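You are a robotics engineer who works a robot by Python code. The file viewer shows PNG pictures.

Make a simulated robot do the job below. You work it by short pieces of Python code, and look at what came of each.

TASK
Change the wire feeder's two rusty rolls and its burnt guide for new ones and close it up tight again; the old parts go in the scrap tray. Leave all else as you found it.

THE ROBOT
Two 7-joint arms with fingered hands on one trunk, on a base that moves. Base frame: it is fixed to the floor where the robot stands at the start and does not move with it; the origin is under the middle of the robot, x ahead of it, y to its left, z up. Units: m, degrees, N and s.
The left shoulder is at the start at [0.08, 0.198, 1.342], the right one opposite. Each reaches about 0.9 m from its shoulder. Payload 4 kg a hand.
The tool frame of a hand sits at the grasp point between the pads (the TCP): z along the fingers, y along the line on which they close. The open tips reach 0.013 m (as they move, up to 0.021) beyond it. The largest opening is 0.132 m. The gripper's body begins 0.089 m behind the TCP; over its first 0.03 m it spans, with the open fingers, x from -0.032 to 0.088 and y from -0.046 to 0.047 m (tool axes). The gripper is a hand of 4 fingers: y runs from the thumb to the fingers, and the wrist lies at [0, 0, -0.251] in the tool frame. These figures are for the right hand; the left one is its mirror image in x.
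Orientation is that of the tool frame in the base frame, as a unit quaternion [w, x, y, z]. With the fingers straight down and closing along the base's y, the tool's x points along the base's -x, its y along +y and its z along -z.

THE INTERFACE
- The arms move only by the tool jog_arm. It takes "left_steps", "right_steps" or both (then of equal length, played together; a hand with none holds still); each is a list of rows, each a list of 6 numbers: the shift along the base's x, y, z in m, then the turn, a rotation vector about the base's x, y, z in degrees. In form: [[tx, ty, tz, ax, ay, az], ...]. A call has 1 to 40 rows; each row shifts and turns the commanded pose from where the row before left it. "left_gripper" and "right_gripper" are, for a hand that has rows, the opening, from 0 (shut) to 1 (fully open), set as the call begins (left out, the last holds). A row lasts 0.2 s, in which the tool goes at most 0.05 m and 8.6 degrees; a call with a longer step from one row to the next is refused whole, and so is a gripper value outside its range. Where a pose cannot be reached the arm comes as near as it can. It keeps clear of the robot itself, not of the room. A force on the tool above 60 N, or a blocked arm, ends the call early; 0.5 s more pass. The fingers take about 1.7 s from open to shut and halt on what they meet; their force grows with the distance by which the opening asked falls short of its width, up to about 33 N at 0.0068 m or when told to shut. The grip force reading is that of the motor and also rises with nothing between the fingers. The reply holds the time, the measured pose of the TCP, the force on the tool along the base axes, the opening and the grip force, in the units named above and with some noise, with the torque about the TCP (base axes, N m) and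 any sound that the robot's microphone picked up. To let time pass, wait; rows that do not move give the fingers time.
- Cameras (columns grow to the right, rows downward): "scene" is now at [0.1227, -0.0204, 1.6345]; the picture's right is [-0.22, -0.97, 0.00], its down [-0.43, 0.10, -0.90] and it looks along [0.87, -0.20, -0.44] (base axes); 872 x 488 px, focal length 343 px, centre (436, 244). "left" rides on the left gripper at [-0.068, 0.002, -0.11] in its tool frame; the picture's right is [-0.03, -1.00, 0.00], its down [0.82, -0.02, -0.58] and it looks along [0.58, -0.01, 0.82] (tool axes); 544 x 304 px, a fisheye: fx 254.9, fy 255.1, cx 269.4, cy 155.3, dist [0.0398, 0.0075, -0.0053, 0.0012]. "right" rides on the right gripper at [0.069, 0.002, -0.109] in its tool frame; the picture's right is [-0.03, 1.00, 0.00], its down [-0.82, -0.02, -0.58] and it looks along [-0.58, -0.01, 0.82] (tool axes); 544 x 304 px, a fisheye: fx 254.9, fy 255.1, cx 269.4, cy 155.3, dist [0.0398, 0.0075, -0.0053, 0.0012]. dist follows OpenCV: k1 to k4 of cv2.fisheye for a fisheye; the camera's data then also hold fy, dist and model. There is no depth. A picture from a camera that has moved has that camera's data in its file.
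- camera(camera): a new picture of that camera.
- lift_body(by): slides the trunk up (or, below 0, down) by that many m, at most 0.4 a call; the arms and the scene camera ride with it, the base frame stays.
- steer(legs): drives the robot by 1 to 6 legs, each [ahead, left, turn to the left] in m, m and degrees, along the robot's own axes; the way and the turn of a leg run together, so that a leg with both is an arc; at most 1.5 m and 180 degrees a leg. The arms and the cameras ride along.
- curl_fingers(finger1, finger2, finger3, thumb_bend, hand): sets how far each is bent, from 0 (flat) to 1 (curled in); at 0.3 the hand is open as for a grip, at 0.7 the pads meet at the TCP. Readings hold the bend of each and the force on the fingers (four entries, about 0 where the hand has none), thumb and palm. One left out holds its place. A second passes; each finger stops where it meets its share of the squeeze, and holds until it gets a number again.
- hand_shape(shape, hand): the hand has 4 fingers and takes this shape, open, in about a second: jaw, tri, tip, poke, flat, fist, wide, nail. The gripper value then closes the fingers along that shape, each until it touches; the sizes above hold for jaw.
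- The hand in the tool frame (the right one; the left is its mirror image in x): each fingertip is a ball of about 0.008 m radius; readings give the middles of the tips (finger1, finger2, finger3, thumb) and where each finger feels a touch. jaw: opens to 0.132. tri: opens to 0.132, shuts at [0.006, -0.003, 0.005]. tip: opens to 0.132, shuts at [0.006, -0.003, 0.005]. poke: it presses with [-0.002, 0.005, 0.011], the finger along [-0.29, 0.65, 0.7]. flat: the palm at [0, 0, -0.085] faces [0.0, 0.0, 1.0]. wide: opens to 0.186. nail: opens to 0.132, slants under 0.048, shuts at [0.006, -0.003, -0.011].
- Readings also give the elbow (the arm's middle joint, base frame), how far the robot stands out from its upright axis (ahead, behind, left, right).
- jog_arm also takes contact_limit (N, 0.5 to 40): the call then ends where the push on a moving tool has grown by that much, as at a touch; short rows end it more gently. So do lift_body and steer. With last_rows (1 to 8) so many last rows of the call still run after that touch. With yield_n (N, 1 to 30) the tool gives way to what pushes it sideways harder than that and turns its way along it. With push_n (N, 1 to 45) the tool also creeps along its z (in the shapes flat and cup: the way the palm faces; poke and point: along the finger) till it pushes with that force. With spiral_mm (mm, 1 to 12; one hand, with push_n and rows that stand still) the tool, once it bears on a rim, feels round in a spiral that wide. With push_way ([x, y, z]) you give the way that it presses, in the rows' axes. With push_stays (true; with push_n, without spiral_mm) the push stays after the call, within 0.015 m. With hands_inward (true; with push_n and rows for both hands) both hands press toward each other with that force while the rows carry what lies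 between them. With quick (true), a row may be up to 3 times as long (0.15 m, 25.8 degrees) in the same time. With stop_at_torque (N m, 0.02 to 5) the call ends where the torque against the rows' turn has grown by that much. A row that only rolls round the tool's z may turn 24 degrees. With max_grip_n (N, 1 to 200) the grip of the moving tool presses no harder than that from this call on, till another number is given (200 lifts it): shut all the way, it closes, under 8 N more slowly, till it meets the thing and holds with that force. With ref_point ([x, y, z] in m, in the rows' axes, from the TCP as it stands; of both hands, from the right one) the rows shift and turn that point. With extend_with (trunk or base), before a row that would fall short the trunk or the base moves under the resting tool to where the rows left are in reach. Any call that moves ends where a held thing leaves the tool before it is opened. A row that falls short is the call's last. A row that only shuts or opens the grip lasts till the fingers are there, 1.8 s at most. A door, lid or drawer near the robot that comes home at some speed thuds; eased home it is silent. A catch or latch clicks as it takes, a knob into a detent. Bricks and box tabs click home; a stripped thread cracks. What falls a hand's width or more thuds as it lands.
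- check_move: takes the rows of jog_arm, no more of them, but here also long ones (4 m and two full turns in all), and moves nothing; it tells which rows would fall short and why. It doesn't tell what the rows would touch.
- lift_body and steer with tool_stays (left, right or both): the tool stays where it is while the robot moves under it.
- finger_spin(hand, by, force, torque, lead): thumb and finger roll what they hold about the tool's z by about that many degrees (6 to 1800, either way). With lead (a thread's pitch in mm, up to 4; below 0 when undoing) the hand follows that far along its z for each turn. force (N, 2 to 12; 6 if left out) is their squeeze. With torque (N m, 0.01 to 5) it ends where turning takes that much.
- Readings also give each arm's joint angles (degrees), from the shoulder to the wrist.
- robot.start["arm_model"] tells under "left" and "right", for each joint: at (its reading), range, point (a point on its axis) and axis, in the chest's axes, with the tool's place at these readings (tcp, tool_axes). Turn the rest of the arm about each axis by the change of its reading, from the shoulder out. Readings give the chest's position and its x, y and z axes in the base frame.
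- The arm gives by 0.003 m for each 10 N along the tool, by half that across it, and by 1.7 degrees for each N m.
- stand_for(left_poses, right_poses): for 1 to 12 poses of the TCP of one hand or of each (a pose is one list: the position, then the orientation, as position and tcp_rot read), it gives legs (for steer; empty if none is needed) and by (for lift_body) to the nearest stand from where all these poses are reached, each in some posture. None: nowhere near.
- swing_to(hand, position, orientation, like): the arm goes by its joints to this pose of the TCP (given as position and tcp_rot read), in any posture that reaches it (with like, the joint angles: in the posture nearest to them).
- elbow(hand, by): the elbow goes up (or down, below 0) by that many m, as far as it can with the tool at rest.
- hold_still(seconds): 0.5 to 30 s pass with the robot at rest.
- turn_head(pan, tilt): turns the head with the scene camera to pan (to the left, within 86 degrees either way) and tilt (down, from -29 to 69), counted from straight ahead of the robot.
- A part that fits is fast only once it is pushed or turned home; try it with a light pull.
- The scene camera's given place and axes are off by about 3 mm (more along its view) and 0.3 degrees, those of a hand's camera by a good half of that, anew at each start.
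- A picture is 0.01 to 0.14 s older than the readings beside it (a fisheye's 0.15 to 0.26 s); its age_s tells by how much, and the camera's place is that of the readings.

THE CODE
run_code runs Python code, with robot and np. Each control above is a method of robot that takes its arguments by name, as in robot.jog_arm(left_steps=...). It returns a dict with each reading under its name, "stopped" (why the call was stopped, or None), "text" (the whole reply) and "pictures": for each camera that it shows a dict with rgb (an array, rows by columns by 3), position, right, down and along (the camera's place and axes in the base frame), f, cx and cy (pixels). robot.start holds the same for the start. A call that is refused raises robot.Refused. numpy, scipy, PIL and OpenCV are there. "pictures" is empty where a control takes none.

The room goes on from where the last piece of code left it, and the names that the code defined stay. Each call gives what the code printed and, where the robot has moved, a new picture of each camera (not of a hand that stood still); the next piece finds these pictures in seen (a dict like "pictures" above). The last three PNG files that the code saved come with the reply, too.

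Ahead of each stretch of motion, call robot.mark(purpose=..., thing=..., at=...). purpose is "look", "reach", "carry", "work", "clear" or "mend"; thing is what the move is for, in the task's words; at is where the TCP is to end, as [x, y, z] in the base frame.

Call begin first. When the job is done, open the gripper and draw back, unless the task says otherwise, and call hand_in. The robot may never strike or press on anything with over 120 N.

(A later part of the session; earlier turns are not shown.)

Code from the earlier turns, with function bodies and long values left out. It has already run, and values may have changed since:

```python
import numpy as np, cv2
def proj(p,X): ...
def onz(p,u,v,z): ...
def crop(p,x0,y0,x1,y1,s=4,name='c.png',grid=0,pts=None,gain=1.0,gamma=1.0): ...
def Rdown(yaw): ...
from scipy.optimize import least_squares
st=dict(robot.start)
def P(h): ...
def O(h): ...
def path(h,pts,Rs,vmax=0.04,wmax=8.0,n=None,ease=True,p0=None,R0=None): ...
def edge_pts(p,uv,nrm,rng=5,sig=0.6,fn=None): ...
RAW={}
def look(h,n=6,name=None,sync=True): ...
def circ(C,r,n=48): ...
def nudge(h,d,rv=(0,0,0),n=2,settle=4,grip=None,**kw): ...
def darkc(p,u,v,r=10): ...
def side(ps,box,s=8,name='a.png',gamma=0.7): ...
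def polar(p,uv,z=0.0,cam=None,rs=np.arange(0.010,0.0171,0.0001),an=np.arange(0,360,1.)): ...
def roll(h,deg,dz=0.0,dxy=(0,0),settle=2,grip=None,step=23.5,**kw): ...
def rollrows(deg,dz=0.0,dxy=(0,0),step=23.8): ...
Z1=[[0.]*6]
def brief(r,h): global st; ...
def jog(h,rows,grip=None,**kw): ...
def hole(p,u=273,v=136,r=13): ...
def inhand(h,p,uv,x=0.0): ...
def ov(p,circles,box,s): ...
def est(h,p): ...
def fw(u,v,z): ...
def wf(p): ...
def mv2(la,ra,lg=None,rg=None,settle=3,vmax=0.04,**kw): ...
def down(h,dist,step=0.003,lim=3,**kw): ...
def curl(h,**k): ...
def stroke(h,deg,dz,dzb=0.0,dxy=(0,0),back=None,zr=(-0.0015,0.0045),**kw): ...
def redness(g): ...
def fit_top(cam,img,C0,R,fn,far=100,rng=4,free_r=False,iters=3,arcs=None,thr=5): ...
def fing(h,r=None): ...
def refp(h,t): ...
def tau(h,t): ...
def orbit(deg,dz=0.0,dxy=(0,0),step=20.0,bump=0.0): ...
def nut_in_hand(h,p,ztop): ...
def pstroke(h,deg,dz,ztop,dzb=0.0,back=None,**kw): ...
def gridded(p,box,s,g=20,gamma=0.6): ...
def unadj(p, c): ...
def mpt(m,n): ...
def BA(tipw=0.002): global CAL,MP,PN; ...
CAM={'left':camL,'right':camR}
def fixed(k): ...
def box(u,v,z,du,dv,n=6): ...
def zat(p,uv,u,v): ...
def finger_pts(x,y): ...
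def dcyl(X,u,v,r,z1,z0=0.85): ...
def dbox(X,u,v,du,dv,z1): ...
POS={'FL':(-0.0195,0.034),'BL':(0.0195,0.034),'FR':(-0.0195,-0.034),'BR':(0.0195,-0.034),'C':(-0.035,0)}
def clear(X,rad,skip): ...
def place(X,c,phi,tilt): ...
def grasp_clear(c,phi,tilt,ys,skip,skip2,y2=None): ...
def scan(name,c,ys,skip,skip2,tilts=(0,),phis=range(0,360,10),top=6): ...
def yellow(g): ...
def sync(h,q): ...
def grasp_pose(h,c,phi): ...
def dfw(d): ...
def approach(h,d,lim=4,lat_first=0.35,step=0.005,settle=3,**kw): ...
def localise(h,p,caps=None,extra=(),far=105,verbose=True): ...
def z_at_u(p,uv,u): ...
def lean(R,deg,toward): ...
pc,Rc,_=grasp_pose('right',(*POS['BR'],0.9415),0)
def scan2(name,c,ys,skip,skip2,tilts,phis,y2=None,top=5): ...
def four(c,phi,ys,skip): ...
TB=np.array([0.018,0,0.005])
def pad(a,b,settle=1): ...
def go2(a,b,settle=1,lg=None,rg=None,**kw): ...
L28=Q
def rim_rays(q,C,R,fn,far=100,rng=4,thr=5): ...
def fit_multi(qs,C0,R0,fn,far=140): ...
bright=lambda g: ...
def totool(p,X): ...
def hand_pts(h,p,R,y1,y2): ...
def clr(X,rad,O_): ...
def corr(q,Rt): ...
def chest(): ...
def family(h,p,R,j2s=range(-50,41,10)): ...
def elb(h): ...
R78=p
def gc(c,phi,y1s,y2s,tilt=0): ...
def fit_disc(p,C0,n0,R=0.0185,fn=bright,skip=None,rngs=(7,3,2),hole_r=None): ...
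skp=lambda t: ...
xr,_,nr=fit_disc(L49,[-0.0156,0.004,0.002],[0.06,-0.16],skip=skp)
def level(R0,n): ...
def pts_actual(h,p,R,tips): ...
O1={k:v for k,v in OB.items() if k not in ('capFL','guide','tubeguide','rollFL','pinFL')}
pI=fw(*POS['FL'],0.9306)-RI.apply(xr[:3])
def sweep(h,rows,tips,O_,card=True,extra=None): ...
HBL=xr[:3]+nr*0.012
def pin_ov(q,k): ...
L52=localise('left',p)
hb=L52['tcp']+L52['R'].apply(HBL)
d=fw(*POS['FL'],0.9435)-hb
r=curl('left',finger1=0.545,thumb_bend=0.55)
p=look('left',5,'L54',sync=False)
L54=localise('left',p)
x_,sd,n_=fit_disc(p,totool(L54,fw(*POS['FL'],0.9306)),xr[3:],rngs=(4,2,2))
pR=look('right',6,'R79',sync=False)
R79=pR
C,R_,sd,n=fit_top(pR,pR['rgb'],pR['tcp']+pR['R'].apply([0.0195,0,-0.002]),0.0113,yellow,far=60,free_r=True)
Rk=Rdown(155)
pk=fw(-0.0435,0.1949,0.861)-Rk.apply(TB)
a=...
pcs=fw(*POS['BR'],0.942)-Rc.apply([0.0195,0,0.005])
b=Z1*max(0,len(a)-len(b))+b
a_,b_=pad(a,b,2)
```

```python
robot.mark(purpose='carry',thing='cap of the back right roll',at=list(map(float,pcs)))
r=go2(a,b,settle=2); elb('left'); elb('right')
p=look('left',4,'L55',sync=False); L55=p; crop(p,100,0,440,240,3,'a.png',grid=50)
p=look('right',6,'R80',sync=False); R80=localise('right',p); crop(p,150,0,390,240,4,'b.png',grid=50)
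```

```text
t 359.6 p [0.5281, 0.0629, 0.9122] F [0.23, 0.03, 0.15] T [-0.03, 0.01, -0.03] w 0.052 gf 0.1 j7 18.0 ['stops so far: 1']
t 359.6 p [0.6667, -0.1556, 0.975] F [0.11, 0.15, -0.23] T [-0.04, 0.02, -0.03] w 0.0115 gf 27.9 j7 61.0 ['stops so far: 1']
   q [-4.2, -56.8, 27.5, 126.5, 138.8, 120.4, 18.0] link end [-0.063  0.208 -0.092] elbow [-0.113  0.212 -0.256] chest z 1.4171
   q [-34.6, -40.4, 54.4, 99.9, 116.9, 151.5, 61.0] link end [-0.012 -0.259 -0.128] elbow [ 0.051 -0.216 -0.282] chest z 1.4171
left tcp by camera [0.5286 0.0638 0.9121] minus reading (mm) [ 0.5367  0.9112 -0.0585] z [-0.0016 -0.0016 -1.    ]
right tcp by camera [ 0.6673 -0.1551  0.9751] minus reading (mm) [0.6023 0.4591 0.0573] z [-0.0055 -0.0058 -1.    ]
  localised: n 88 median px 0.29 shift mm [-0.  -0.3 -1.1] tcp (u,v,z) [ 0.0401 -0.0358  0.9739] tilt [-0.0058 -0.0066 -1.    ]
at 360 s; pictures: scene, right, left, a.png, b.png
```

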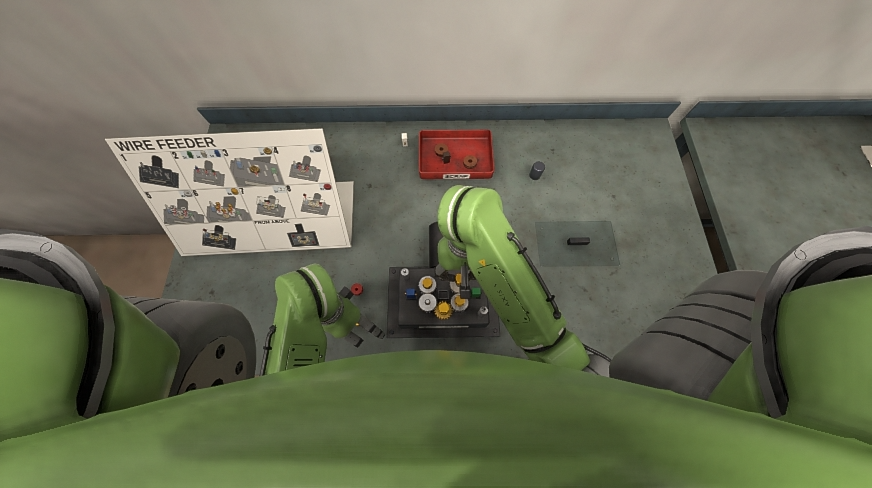

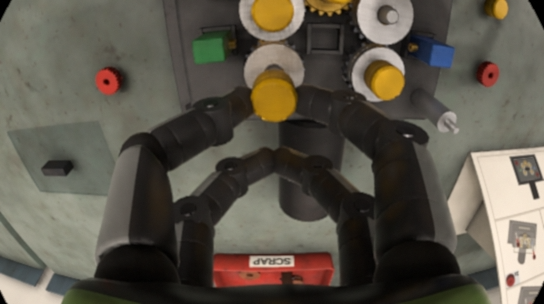

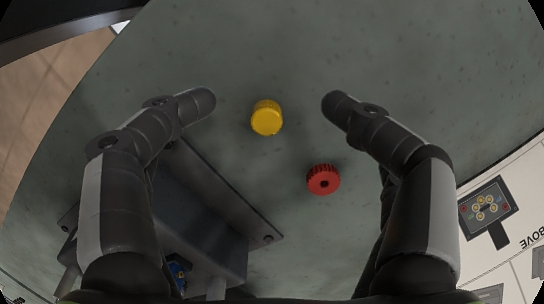

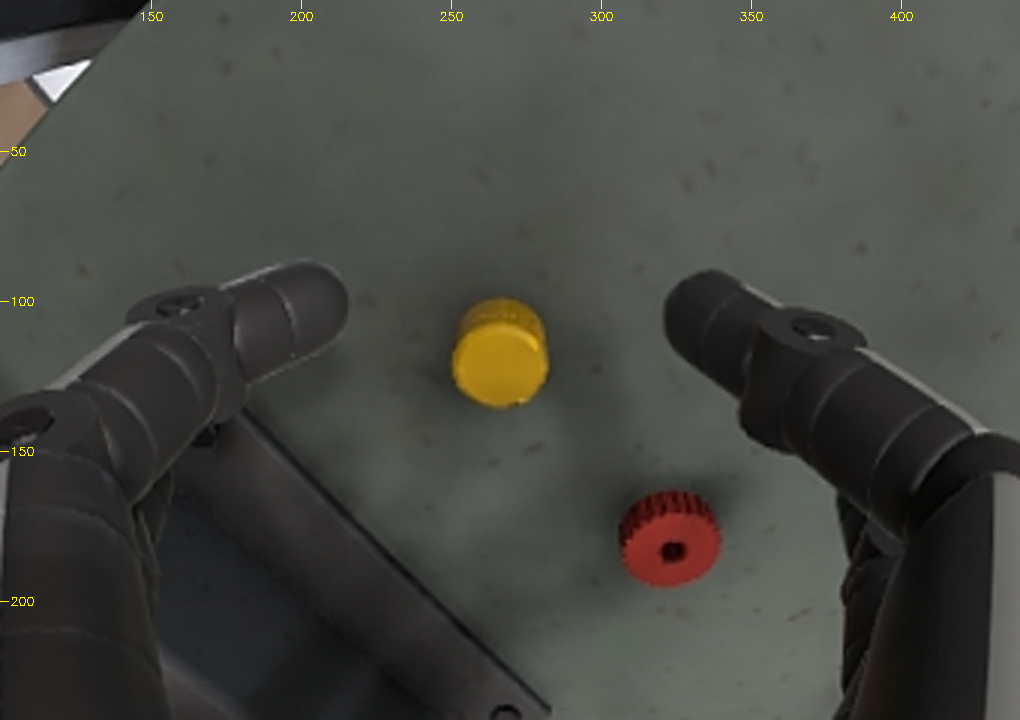

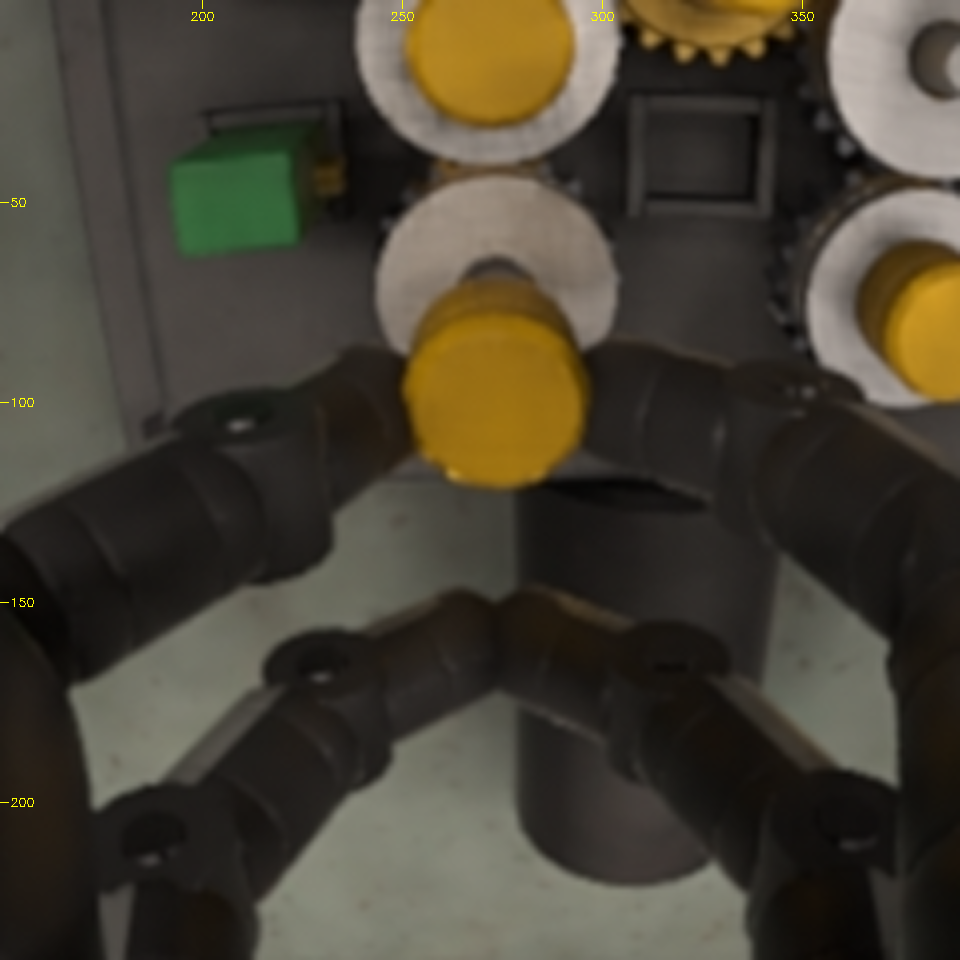

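```python
def cap_in_hand(h,p,c0,ztop,H=0.0165,R=0.011):
    """cap axis (x,y) in the tool frame at its top and at its foot"""
    cam=dict(CAM[h]); cam['rgb']=p['rgb']; out=[]
    for z,sgn in ((ztop+0.0007,1),(ztop+H,-1)):
        C=np.array([c0[0],c0[1],z])
        for rng in (5,2.5):
            away=(C[:2]-cam['position'][:2])*sgn; a0=np.arctan2(away[1],away[0]); an=a0+np.radians(np.arange(-62,63,2.)); D=np.c_[np.cos(an),np.sin(an),0*an]
            uv=proj(cam,C+R*D); n=proj(cam,C+(R+1e-4)*D)-uv; n/=np.linalg.norm(n,axis=1)[:,None]
            e,s=edge_pts(cam,uv,n,rng,fn=lambda g:-yellow(g)); m=s>6
            X=np.array([onz(cam,*t,z) for t in e[m]])
            s_=least_squares(lambda x:(np.hypot(X[:,0]-x[0],X[:,1]-x[1])-R)/0.0002,C[:2],loss='soft_l1',x_scale=0.001); C[:2]=s_.x
        out.append(C.copy())
    return out
for q in (R78,R79,R80): print(cap_in_hand('right',q,(0.0195,0.0005),-0.002))
print([k for k in RAW if k.startswith('R5')])
for q in (L28,RAW['L29'][1],RAW['L31'][1]): print(cap_in_hand('left',q,(0.018,0.0),0.0), totool(L28,fw(*POS['FL'],0.9475)))
```

```text
[array([ 0.0196,  0.0006, -0.0013]), array([0.0201, 0.0006, 0.0145])]
[array([ 0.0197,  0.0008, -0.0013]), array([0.0207, 0.0007, 0.0145])]
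[array([ 0.0203,  0.001 , -0.0013]), array([0.0198, 0.0009, 0.0145])]
[]
[array([ 0.0167, -0.0001,  0.0007]), array([0.017 , 0.0006, 0.0165])] [ 0.0167 -0.0003  0.    ]
[array([0.0166, 0.0001, 0.0007]), array([ 0.0176, -0.0002,  0.0165])] [ 0.0167 -0.0003  0.    ]
[array([0.0166, 0.0001, 0.0007]), array([ 0.0167, -0.0006,  0.0165])] [ 0.0167 -0.0003  0.    ]
at 360 s; pictures: none, as the robot has not moved
```

```python
CF=np.array([0.020,0.0008,0.0145])
p=L55
C,R_,sd,n=fit_top(p,p['rgb'],onz(p,266.5,120.5,0.8655),0.011,yellow,far=105,free_r=True); print(wf(C),R_,sd,n)
Cl=C.copy(); tg=np.r_[Cl[:2],0.861]-Rk.apply([0.0175,0,0.005]); dl=tg-p['tcp']; print(dl)
foot=R80['tcp']+R80['R'].apply(CF); print(wf(foot)); dr=fw(*POS['BR'],0.9445)-foot; w=corr(R80,Rc)
n=10; s_=np.linspace(0,1,n+1); X=np.c_[np.outer(np.clip(s_/0.35,0,1),dl[:2]),s_**1.2*dl[2]]
a=[list(map(float,np.r_[t,0,0,0])) for t in np.diff(X,axis=0)]+Z1*2
b=[list(map(float,np.r_[dr/5,w/5]))]*5+Z1*7
robot.mark(purpose='reach',thing='cap of the front left roll',at=list(map(float,tg)))
r=robot.jog_arm(left_steps=a,right_steps=b,left_gripper=0.25,contact_limit=5); brief(r,'left'); brief(r,'right'); fing('left',r)
p=look('left',4,'L56',sync=False); L56=p; crop(p,150,60,390,280,4,'a.png',grid=50); print(cap_in_hand('left',p,(0.0175,0),p['tcp'][2]-0.8665))
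p=look('right',6,'R81',sync=False); R81=localise('right',p); crop(p,150,0,390,240,4,'b.png',grid=50); print(wf(R81['tcp']+R81['R'].apply(CF)))
```

```text
[-0.0444  0.1967  0.8655] 0.011675256346739618 0.12008483741143668 106
[-0.0043  0.0004 -0.0461]
[ 0.02   -0.035   0.9596]
t 362.2 p [0.5222, 0.0641, 0.8676] F [0.19, -0.12, -0.2] T [-0.03, 0.02, 0.0] w 0.0327 gf 0.1 j7 22.6 ['stops so far: 1']
t 362.2 p [0.6656, -0.154, 0.958] F [-0.13, 0.12, 0.26] T [-0.02, 0.0, -0.03] w 0.0115 gf 28.2 j7 65.5 ['stops so far: 1']
    [[-0.0179, 0.0245, 0.0053], [0.0175, 0.024, 0.0055], [0.0179, -0.0252, 0.0051], [-0.0187, -0.025, 0.0049]] [0.0, 0.0, 0.0, 0.1, 0.0, 0.0] []
left tcp by camera [0.5219 0.0639 0.8666] minus reading (mm) [-0.2506 -0.1875 -1.0143] z [-0.0036 -0.0005 -1.    ]
[array([0.0185, 0.0005, 0.0008]), array([0.0183, 0.0004, 0.0166])]
right tcp by camera [ 0.6681 -0.1543  0.9588] minus reading (mm) [ 2.478  -0.2653  0.7858] z [ 0.0051  0.004  -1.    ]
  localised: n 87 median px 0.25 shift mm [-0.8  0.2 -1.1] tcp (u,v,z) [ 0.0403 -0.0345  0.9577] tilt [ 0.0043  0.0034 -1.    ]
[ 0.0204 -0.0336  0.9431]
at 362 s; pictures: scene, right, left, a.png, b.png
```

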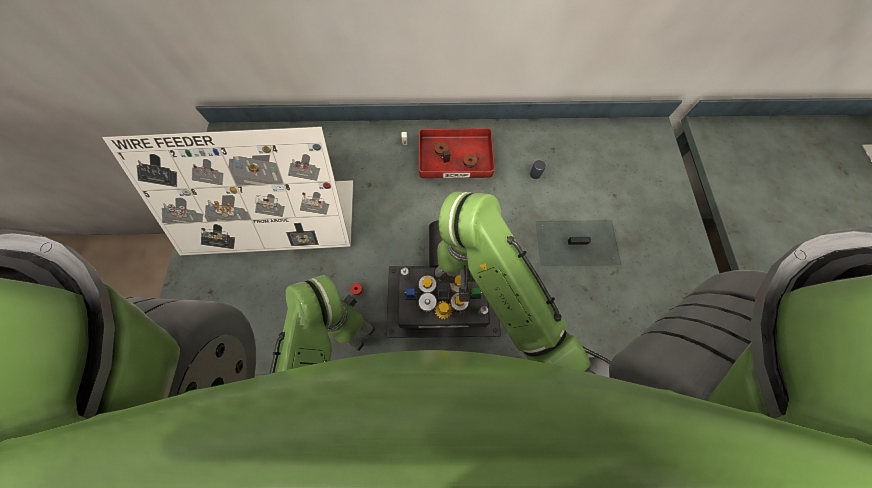

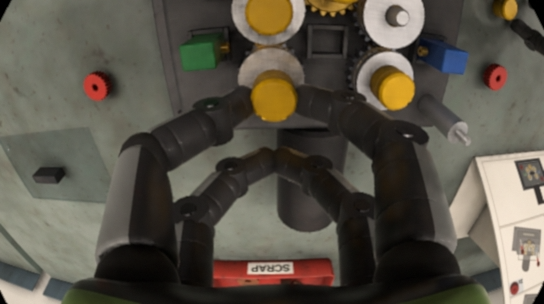

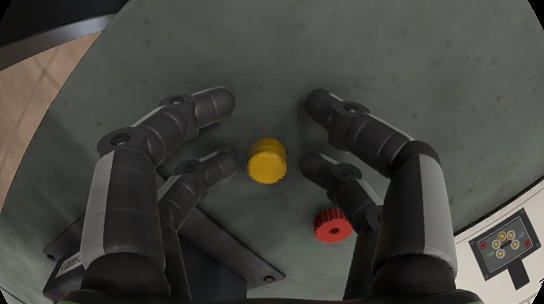

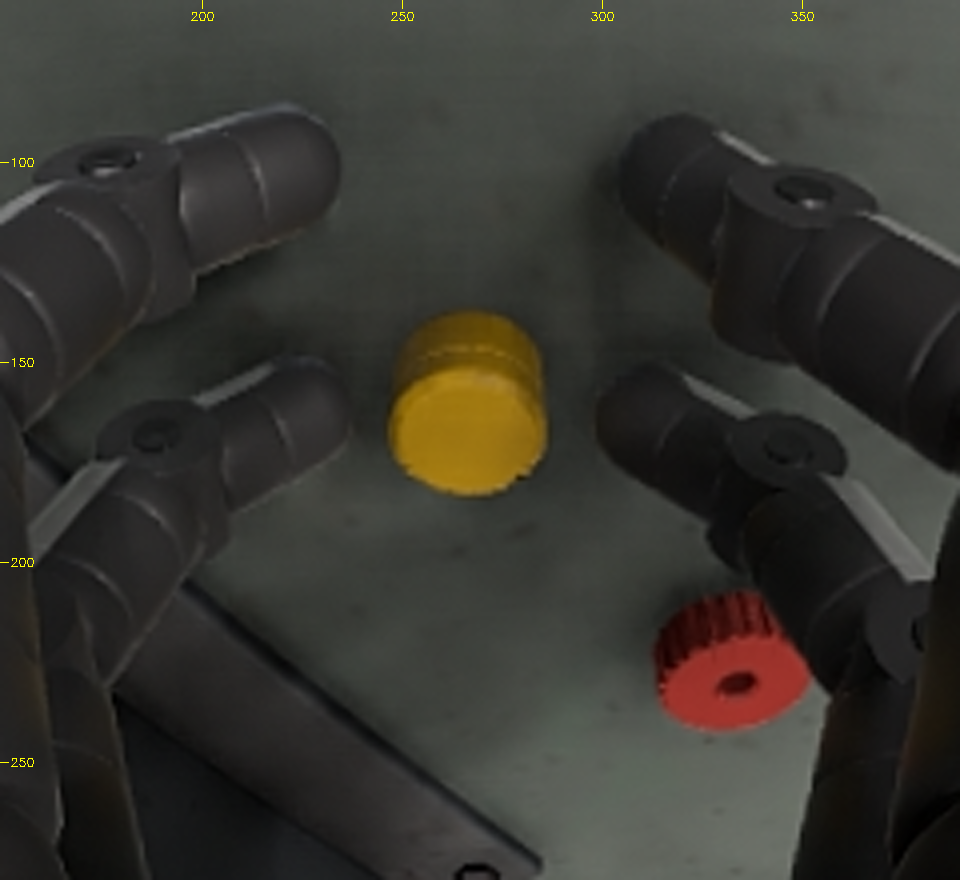

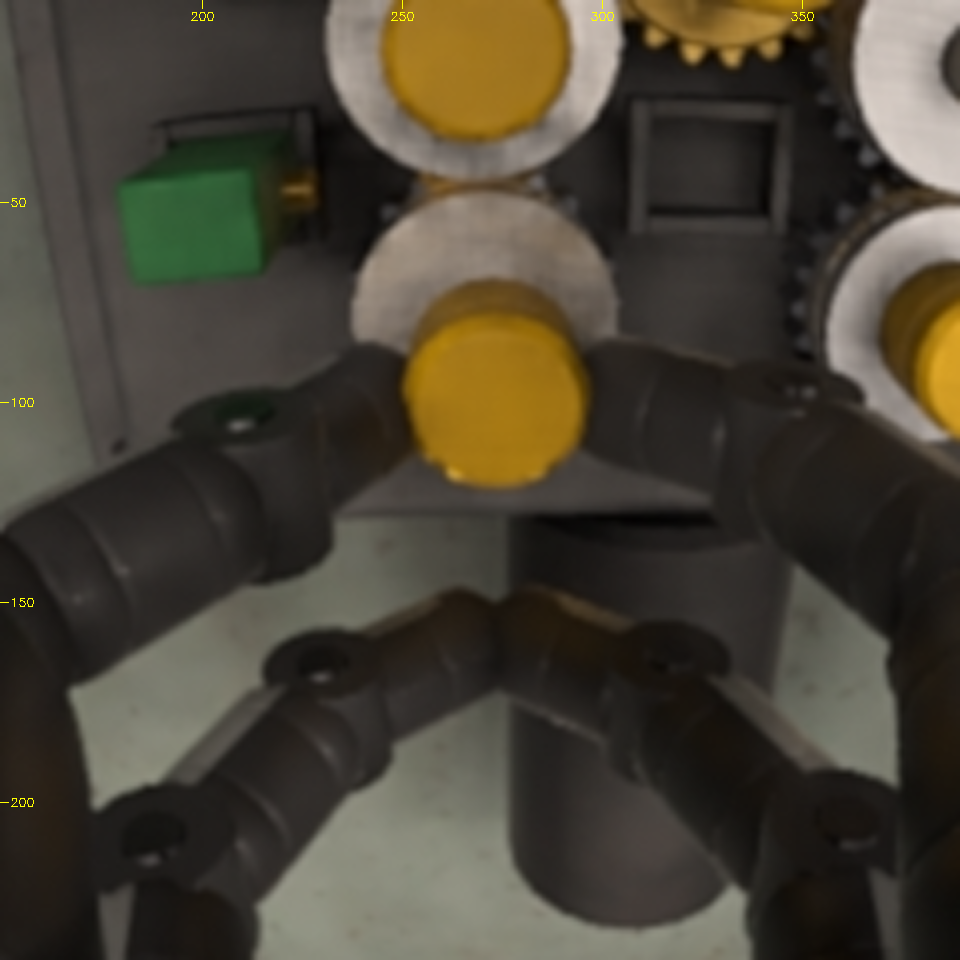

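```python
d=dfw([-0.0009,-0.0004,-0.0005])
b=[list(map(float,np.r_[d,0,0,0]))]+[[0,0,-0.0015,0,0,0]]*10
a=[[0,0,-0.001,0,0,0]]+Z1*10
robot.mark(purpose='work',thing='cap of the back right roll',at=list(map(float,pcs)))
r=robot.jog_arm(left_steps=a,right_steps=b,left_gripper=0.0,contact_limit=6); brief(r,'left'); brief(r,'right'); fing('left',r); fing('right',r)
p=look('right',6,'R82',sync=False); R82=localise('right',p); crop(p,150,0,390,240,4,'b.png',grid=50); print(wf(R82['tcp']+R82['R'].apply(CF)))
```

```text
t 364.4 p [0.5233, 0.064, 0.8656] F [-0.6, 0.0, -0.7] T [-0.03, 0.02, 0.01] w 0.0028 gf 24.9 j7 22.5 ['stops so far: 1', "stopped in row 9 (right hand): the force on the tool changed by as much as was asked; the commanded pose now lies on the row's line, as far along as the tool got"]
t 364.4 p [0.6673, -0.1538, 0.9501] F [1.1, -1.5, -1.6] T [0.01, -0.05, 0.06] w 0.0113 gf 27.6 j7 67.0 ['stops so far: 1', "stopped in row 9 (right hand): the force on the tool changed by as much as was asked; the commanded pose now lies on the row's line, as far along as the tool got"]
    [[-0.0185, 0.0067, 0.0039], [0.0175, 0.0159, 0.0043], [0.0185, -0.0143, 0.0045], [-0.0179, -0.0028, 0.0038]] [0.0, 21.8, 21.4, 0.0, 0.0, 0.0] ['left_touch: [-, [0.0198, 0.012, 0.0048], [0.0204, -0.0106, 0.0039], -]']
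    [[0.0181, 0.0166, 0.0034], [-0.0171, 0.0049, 0.0039], [-0.0177, -0.0052, 0.0036], [0.0182, -0.0148, 0.0042]] [24.7, 0.1, 0.0, 0.0, 26.8, 0.1] ['right_touch: [[0.0186, 0.0109, 0.0044], -, -, [0.019, -0.0091, 0.004]]']
right tcp by camera [ 0.667  -0.1532  0.9511] minus reading (mm) [-0.3253  0.6061  0.9649] z [ 0.0062  0.0042 -1.    ]
  localised: n 89 median px 0.27 shift mm [-0.1 -1.1 -1.2] tcp (u,v,z) [ 0.0399 -0.0346  0.9499] tilt [ 0.0058  0.0028 -1.    ]
[ 0.02   -0.0338  0.9353]
at 364 s; pictures: scene, right, left, b.png
```

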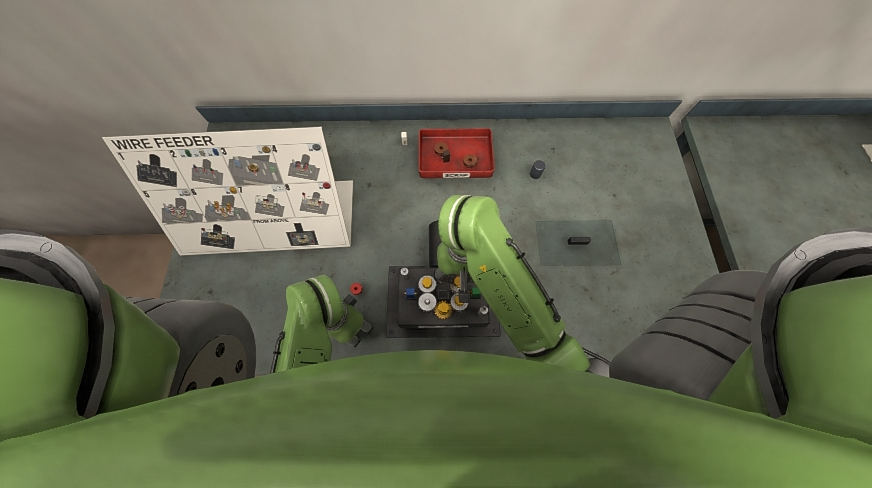

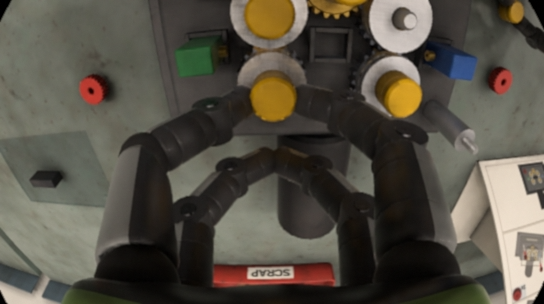

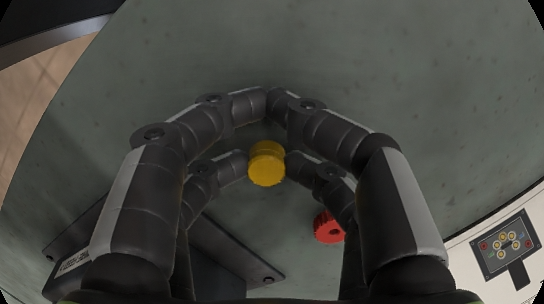

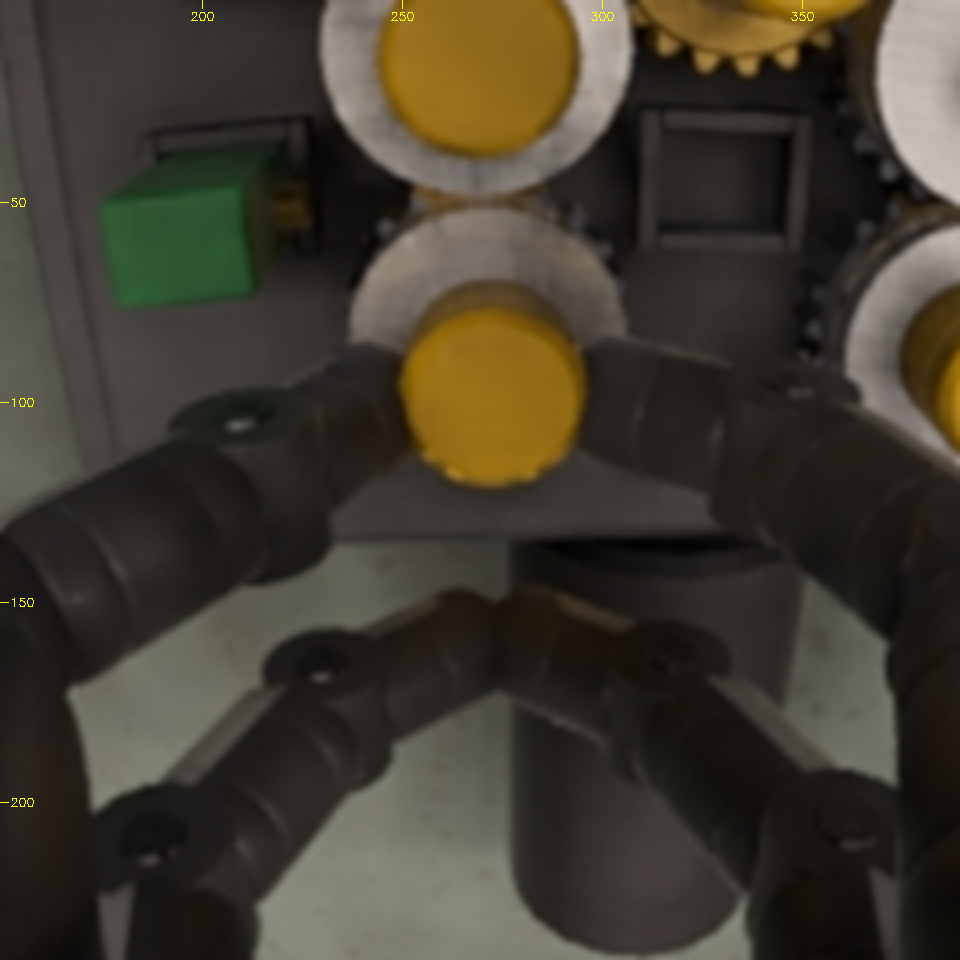

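```python
r=jog('right',[[0,0,-0.0012,0,0,0]]*9+Z1*2,contact_limit=20); fing('right',r)
p=look('right',6,'R83',sync=False); R83=localise('right',p); crop(p,150,0,390,240,4,'b.png',grid=50); print(wf(R83['tcp']+R83['R'].apply(CF)))
print(cap_in_hand('right',p,(0.0195,0.0005),-0.002))
```

```text
t 366.8 p [0.6672, -0.154, 0.9458] F [2.12, -3.64, 11.01] T [-0.16, 0.17, 0.12] w 0.0113 gf 27.9 j7 67.8 ['stops so far: 1']
    [[0.018, 0.0159, 0.0039], [-0.0171, 0.0049, 0.0039], [-0.0177, -0.0052, 0.0036], [0.0182, -0.0148, 0.0042]] [26.5, 0.1, 0.0, 0.0, 36.0, 0.0] ['right_touch: [[0.019, 0.0111, 0.0041], -, -, [0.0196, -0.0117, 0.0063]]']
right tcp by camera [ 0.6672 -0.1539  0.9449] minus reading (mm) [ 0.0153  0.0948 -0.9245] z [ 0.002   0.0045 -1.    ]
  localised: n 85 median px 0.34 shift mm [ 0.2 -0.  -0.8] tcp (u,v,z) [ 0.0405 -0.0344  0.9441] tilt [ 0.0017  0.0036 -1.    ]
[ 0.0205 -0.0335  0.9295]
[array([ 0.0205,  0.0005, -0.0013]), array([0.0199, 0.0004, 0.0145])]
at 367 s; pictures: scene, right, b.png
```

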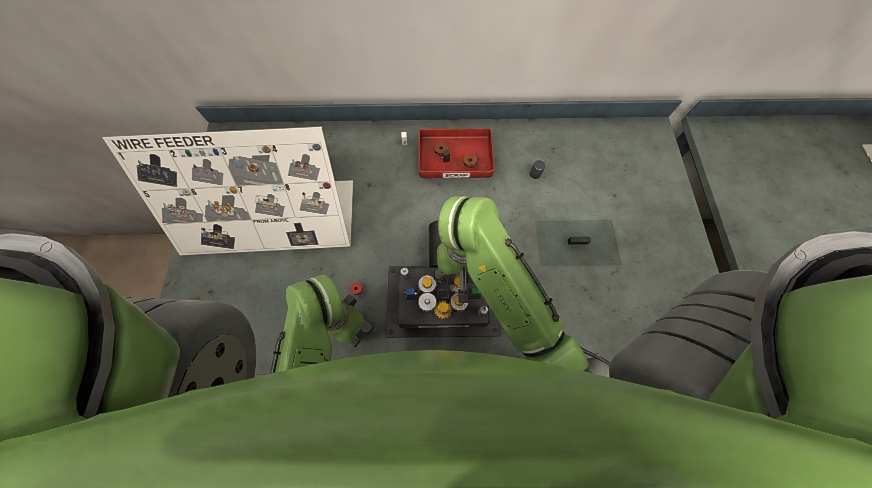

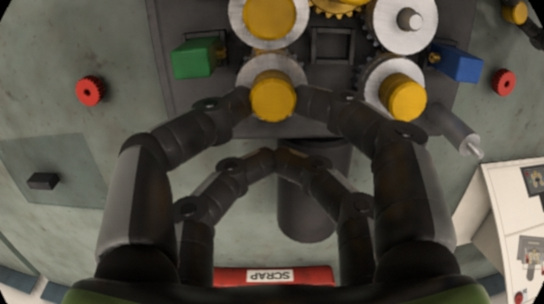

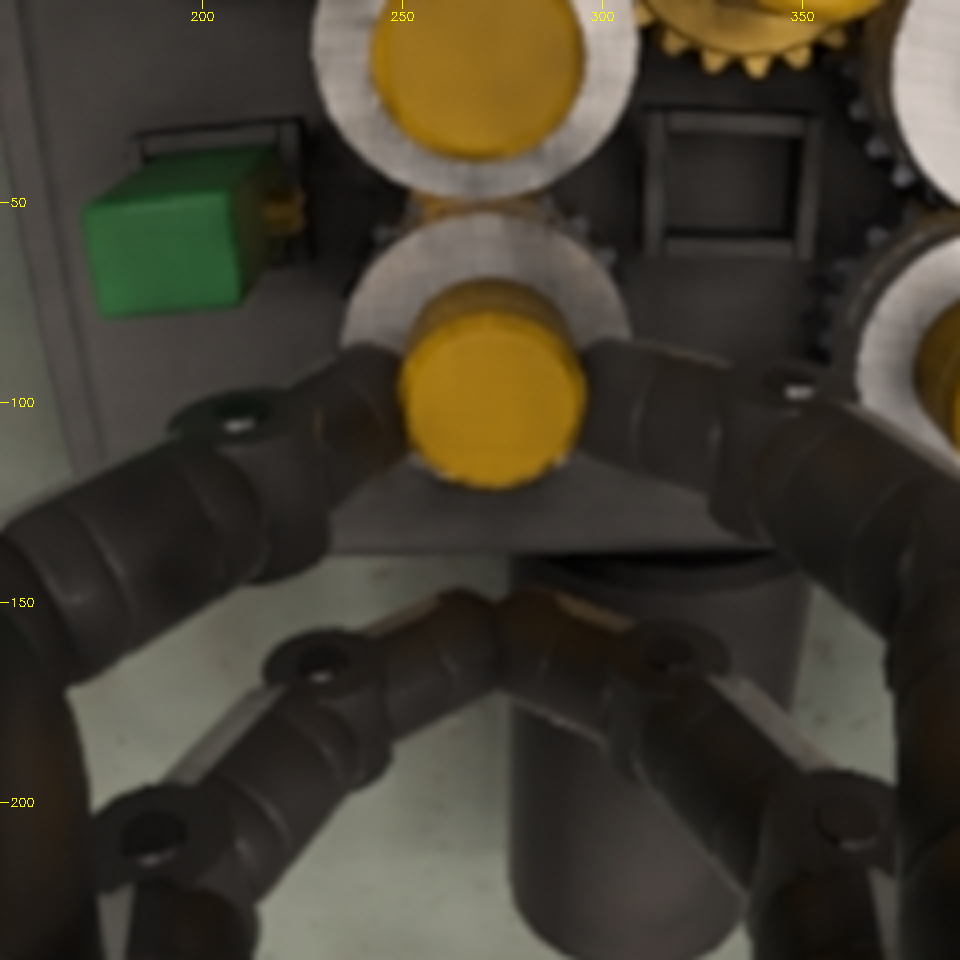

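```python
print([l for l in r['text'].split('\n') if not l.startswith(('left','right'))])
for dz in (0.003,0.0015,0.001):
    r=jog('right',[[0,0,dz,0,0,0]]+Z1*3); fing('right',r)
    if r['right_mean force'][2]<-2.5: break
p=look('right',6,'R84',sync=False); R84=localise('right',p); print(wf(R84['tcp']+R84['R'].apply(CF)))
```

```text
['time: 366.8', 'trunk travel left (down, up): [-0.822, 0.018]', 'robot x, y, heading: [0.3686, -0.1579, 10.4]', 'stands out: [0.346, 0.275, 0.275, 0.338]', 'chest position: [0.3706, -0.158, 1.4116]', 'chest axes: [[0.9838, 0.1792, 0.0004], [-0.1792, 0.9838, 0.0003], [-0.0003, -0.0004, 1.0]]', 'head pan, tilt: [0.0, 68.7]', 'stops so far: 1']
t 367.7 p [0.6671, -0.1541, 0.946] F [2.21, -2.21, 3.69] T [-0.08, 0.06, 0.06] w 0.0112 gf 28.1 j7 67.9 ['stops so far: 1']
    [[0.018, 0.0159, 0.0039], [-0.0171, 0.0049, 0.0039], [-0.0177, -0.0052, 0.0036], [0.0182, -0.0148, 0.0042]] [25.7, 0.0, 0.1, 0.0, 29.4, 0.1] ['right_touch: [[0.0184, 0.0109, 0.0036], -, -, [0.0191, -0.0116, 0.005]]']
t 368.6 p [0.6669, -0.1542, 0.9462] F [2.21, -1.15, 1.36] T [-0.03, -0.02, 0.05] w 0.0112 gf 27.8 j7 67.9 ['stops so far: 1']
    [[0.018, 0.0159, 0.0039], [-0.0171, 0.0049, 0.0039], [-0.0177, -0.0052, 0.0036], [0.0182, -0.0148, 0.0042]] [26.1, 0.2, 0.1, 0.0, 27.2, 0.0] ['right_touch: [[0.0186, 0.0105, 0.0043], -, -, [0.0189, -0.0098, 0.0037]]']
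t 369.5 p [0.6663, -0.1537, 0.9461] F [2.37, -0.65, -0.23] T [-0.01, 0.01, 0.02] w 0.0112 gf 27.9 j7 67.9 ['stops so far: 1']
    [[0.018, 0.0159, 0.0039], [-0.0171, 0.0049, 0.0039], [-0.0177, -0.0052, 0.0036], [0.0182, -0.0148, 0.0042]] [26.2, 0.0, 0.0, 0.0, 26.9, 0.0] ['right_touch: [[0.0197, 0.0104, 0.0046], -, -, [0.0188, -0.0108, 0.0043]]']
right tcp by camera [ 0.667  -0.154   0.9464] minus reading (mm) [ 0.7283 -0.3172  0.3332] z [ 0.0057  0.0045 -1.    ]
  localised: n 87 median px 0.33 shift mm [-0.1 -0.4 -1.1] tcp (u,v,z) [ 0.0399 -0.0347  0.9453] tilt [ 0.0053  0.0035 -1.    ]
[ 0.02   -0.0339  0.9307]
at 370 s; pictures: scene
```

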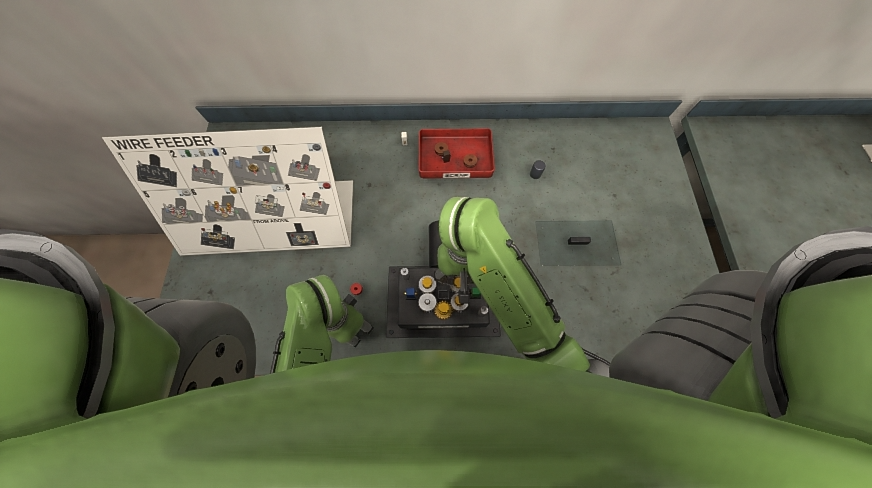

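```python
r=jog('right',[[0.0004,0,0.0018,0,0,0]]+Z1*3); fing('right',r)
p=look('right',6,'R85',sync=False); R85=localise('right',p); print(wf(R85['tcp']+R85['R'].apply(CF)))
```

```text
t 370.4 p [0.6675, -0.1548, 0.9486] F [0.69, -0.22, 0.05] T [0.01, -0.01, 0.03] w 0.0111 gf 28.1 j7 67.5 ['stops so far: 1']
    [[0.018, 0.0159, 0.0039], [-0.0171, 0.0049, 0.0039], [-0.0177, -0.0052, 0.0036], [0.0182, -0.0148, 0.0042]] [25.9, 0.0, 0.0, 0.0, 26.3, 0.0] ['right_touch: [[0.0189, 0.0106, 0.0039], -, -, [0.0199, -0.0098, 0.0048]]']
right tcp by camera [ 0.6663 -0.1543  0.9476] minus reading (mm) [-1.1676  0.4665 -0.95  ] z [ 0.0047  0.0035 -1.    ]
  localised: n 86 median px 0.35 shift mm [ 0.8 -0.1 -0.8] tcp (u,v,z) [ 0.0402 -0.0348  0.9469] tilt [ 0.0049  0.0028 -1.    ]
[ 0.0203 -0.0339  0.9322]
at 370 s; pictures: scene
```

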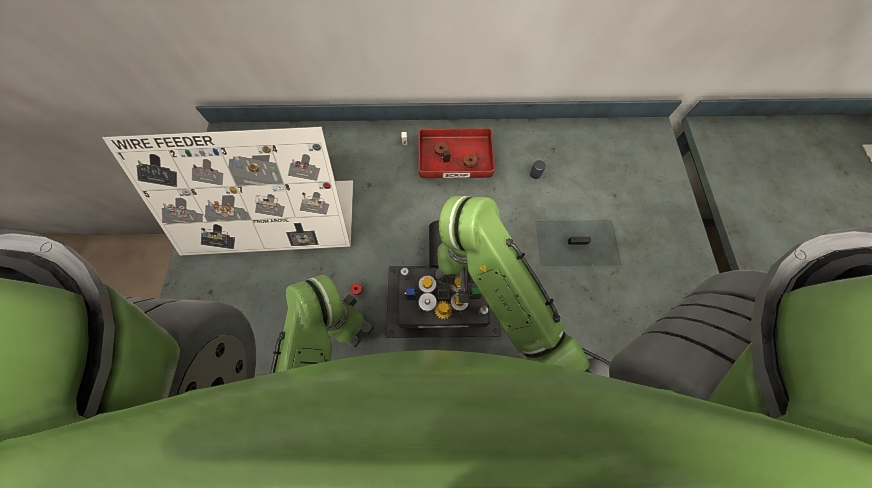

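```python
robot.mark(purpose='mend',thing='cap of the back right roll',at=list(map(float,pcs)))
r=jog('right',Z1*3+[list(map(float,np.r_[dfw([-0.0018,0,0.0015]),0,0,0]))]+Z1,grip=0.2); fing('right',r)
p=look('right',6,'R86',sync=False); R86=localise('right',p); crop(p,150,0,390,240,4,'b.png',grid=50)
print('loose cap in tool',cap_in_hand('right',p,(0.0185,0.0005),R86['tcp'][2]-0.9475),totool(R86,fw(*POS['BR'],0.9475)))
r=jog('right',Z1*6,grip=0.0); fing('right',r)
robot.mark(purpose='work',thing='cap of the back right roll',at=list(map(float,pcs)))
r=jog('right',[[0,0,-0.0012,0,0,0]]*9+Z1*2,contact_limit=20); fing('right',r)
p=look('right',6,'R87',sync=False); R87=localise('right',p); crop(p,150,0,390,240,4,'a.png',grid=50)
```

```text
t 372.5 p [0.6646, -0.1549, 0.9494] F [0.1, 0.6, -0.7] T [0.01, -0.02, 0.02] w 0.0278 gf 0.1 j7 67.5 ['stops so far: 1']
    [[0.0184, 0.021, 0.005], [-0.0177, 0.021, 0.0057], [-0.0182, -0.021, 0.006], [0.0184, -0.0211, 0.0055]] [0.1, 0.0, 0.0, 0.0, 0.0, 0.1] []
right tcp by camera [ 0.6658 -0.1534  0.9492] minus reading (mm) [ 1.1818  1.5173 -0.1816] z [ 0.0051  0.0071 -1.    ]
  localised: n 73 median px 0.31 shift mm [ 0.3 -0.9 -1.3] tcp (u,v,z) [ 0.0391 -0.0345  0.9479] tilt [ 0.0049  0.0057 -1.    ]
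loose cap in tool [array([0.0196, 0.0004, 0.0011]), array([ 0.0189, -0.    ,  0.0169])] [0.0196 0.0004 0.0003]
t 374.4 p [0.665, -0.1547, 0.9493] F [0.18, 0.26, 0.1] T [0.0, -0.02, -0.01] w 0.0139 gf 22.7 j7 67.5 ['stops so far: 1']
    [[0.0185, 0.0141, 0.0037], [-0.018, 0.0045, 0.0028], [-0.018, -0.004, 0.0032], [0.0183, -0.0159, 0.0038]] [23.7, 0.1, 0.0, 0.0, 24.0, 0.1] ['right_touch: [[0.0194, 0.0103, 0.0039], -, -, [0.0191, -0.0118, 0.0042]]']
t 376.7 p [0.6641, -0.1524, 0.9456] F [2.07, -3.96, 17.63] T [-0.13, 0.26, 0.11] w 0.0143 gf 27.8 j7 67.9 ['heard: snap', 'stops so far: 1']
    [[0.0185, 0.0143, 0.0031], [-0.0175, 0.0046, 0.004], [-0.0183, -0.0057, 0.0038], [0.0183, -0.0159, 0.0038]] [28.0, 0.0, 0.0, 0.0, 31.7, 0.0] ['right_touch: [[0.0193, 0.0102, 0.0032], -, -, [0.0195, -0.0124, 0.004]]']
right tcp by camera [ 0.6665 -0.1525  0.9459] minus reading (mm) [ 2.4335 -0.0981  0.2984] z [ 0.002   0.0061 -1.    ]
  localised: n 82 median px 0.51 shift mm [-0.5 -0.9 -1.1] tcp (u,v,z) [ 0.0393 -0.0336  0.9448] tilt [ 0.0015  0.005  -1.    ]
at 377 s; pictures: scene, right, b.png, a.png
```

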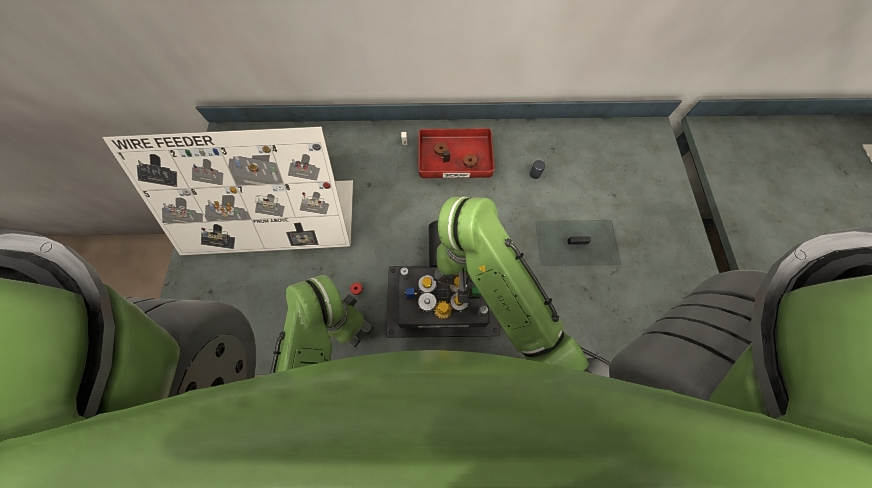

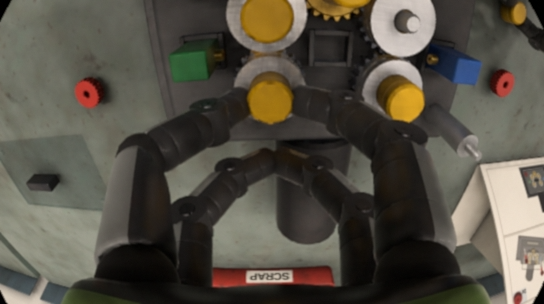

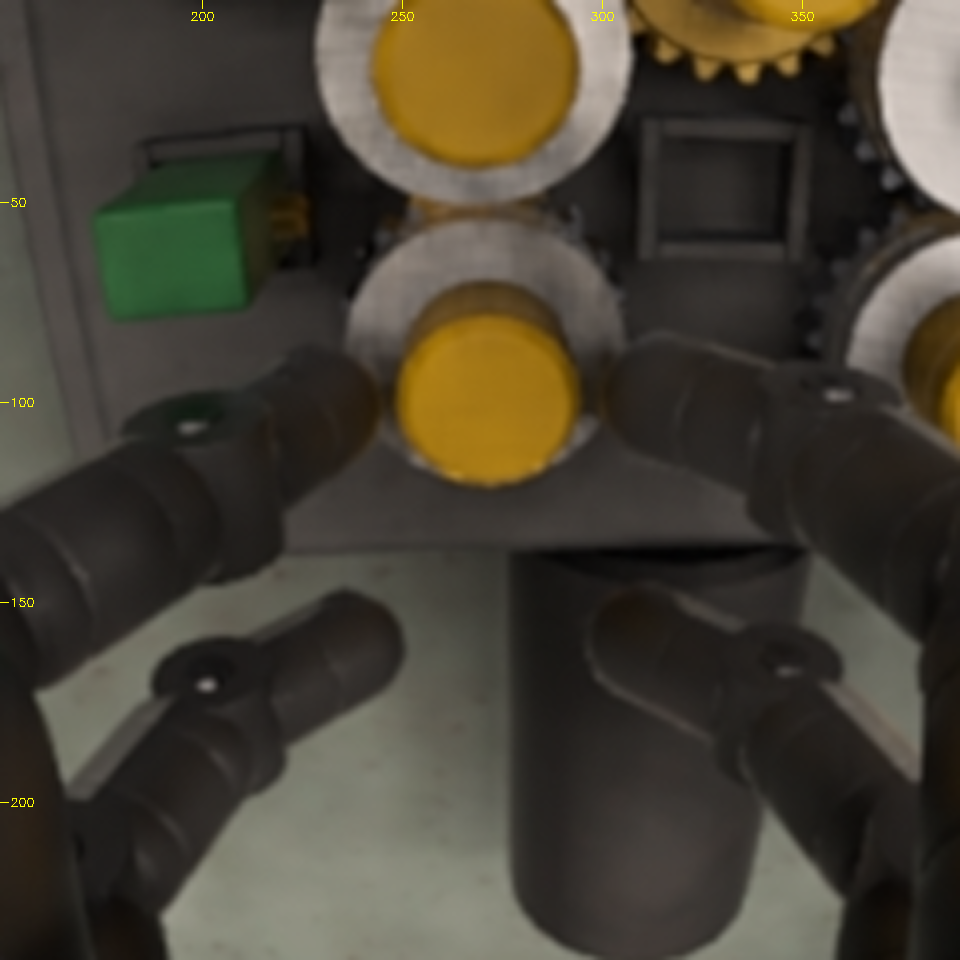

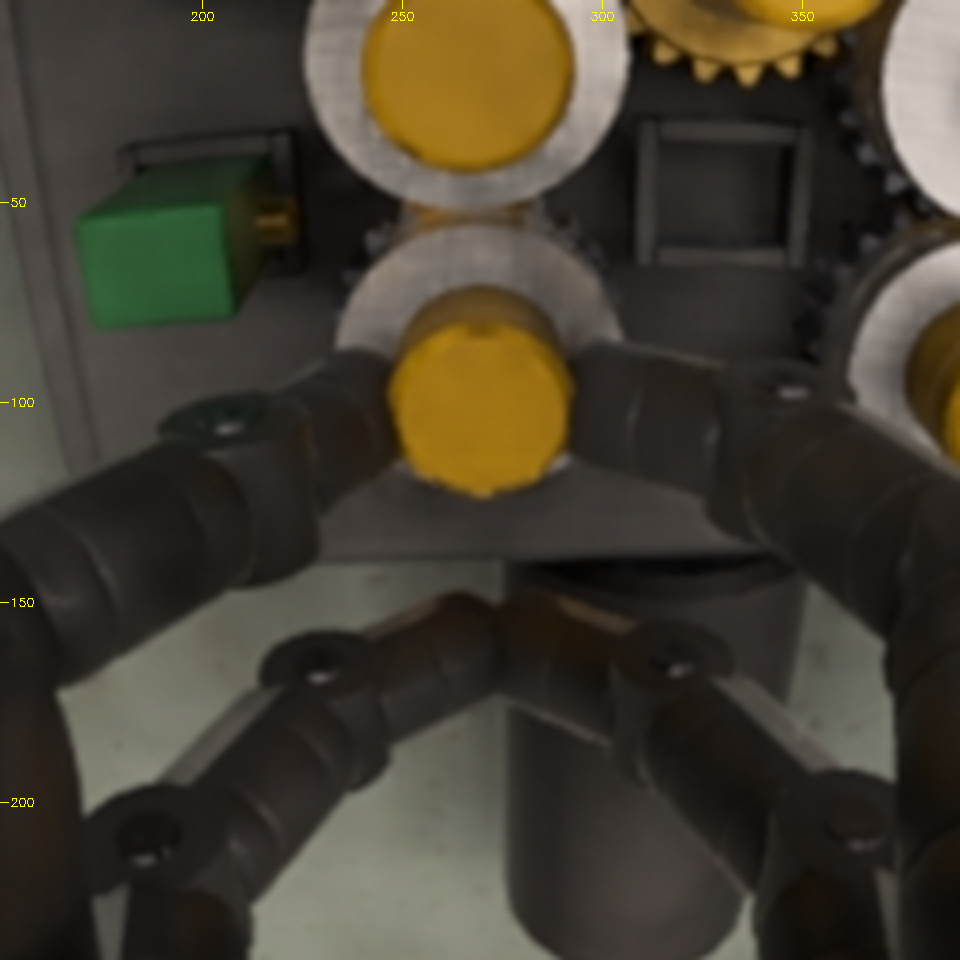

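```python
r=jog('right',[[0,0,0.0033,0,0,0]]*2+Z1*3); fing('right',r)
fz=r['right_mean force'][2]
dz=float(np.clip((fz+2.3)/2300,0.0003,0.003))
r=jog('right',[[0,0,dz,0,0,0]]+Z1*3); fing('right',r)
p=look('right',6,'R88',sync=False); R88=localise('right',p)
```

```text
t 377.8 p [0.6657, -0.1529, 0.9476] F [0.84, -3.6, 6.3] T [-0.07, 0.07, 0.04] w 0.0141 gf 28.2 j7 67.6 ['stops so far: 1']
    [[0.0185, 0.0143, 0.0031], [-0.0175, 0.0046, 0.004], [-0.0183, -0.0057, 0.0038], [0.0183, -0.0159, 0.0038]] [25.4, 0.0, 0.1, 0.0, 29.3, 0.0] ['right_touch: [[0.0188, 0.0101, 0.0038], -, -, [0.0197, -0.0119, 0.0034]]']
t 378.7 p [0.665, -0.1523, 0.949] F [2.74, -2.48, 0.17] T [-0.07, -0.04, 0.03] w 0.0139 gf 28.2 j7 67.6 ['stops so far: 1']
    [[0.0185, 0.0143, 0.0031], [-0.0175, 0.0046, 0.004], [-0.0183, -0.0057, 0.0038], [0.0183, -0.0159, 0.0038]] [23.8, 0.1, 0.1, 0.0, 26.9, 0.0] ['right_touch: [[0.0185, 0.0097, 0.0039], -, -, [0.0188, -0.0122, 0.005]]']
right tcp by camera [ 0.6657 -0.152   0.9488] minus reading (mm) [ 0.6829  0.3452 -0.1834] z [ 0.0044  0.0025 -1.    ]
  localised: n 85 median px 0.26 shift mm [ 0.7 -1.5 -1.3] tcp (u,v,z) [ 0.0396 -0.0337  0.9475] tilt [ 0.0044  0.0006 -1.    ]
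at 379 s; pictures: scene, right
```

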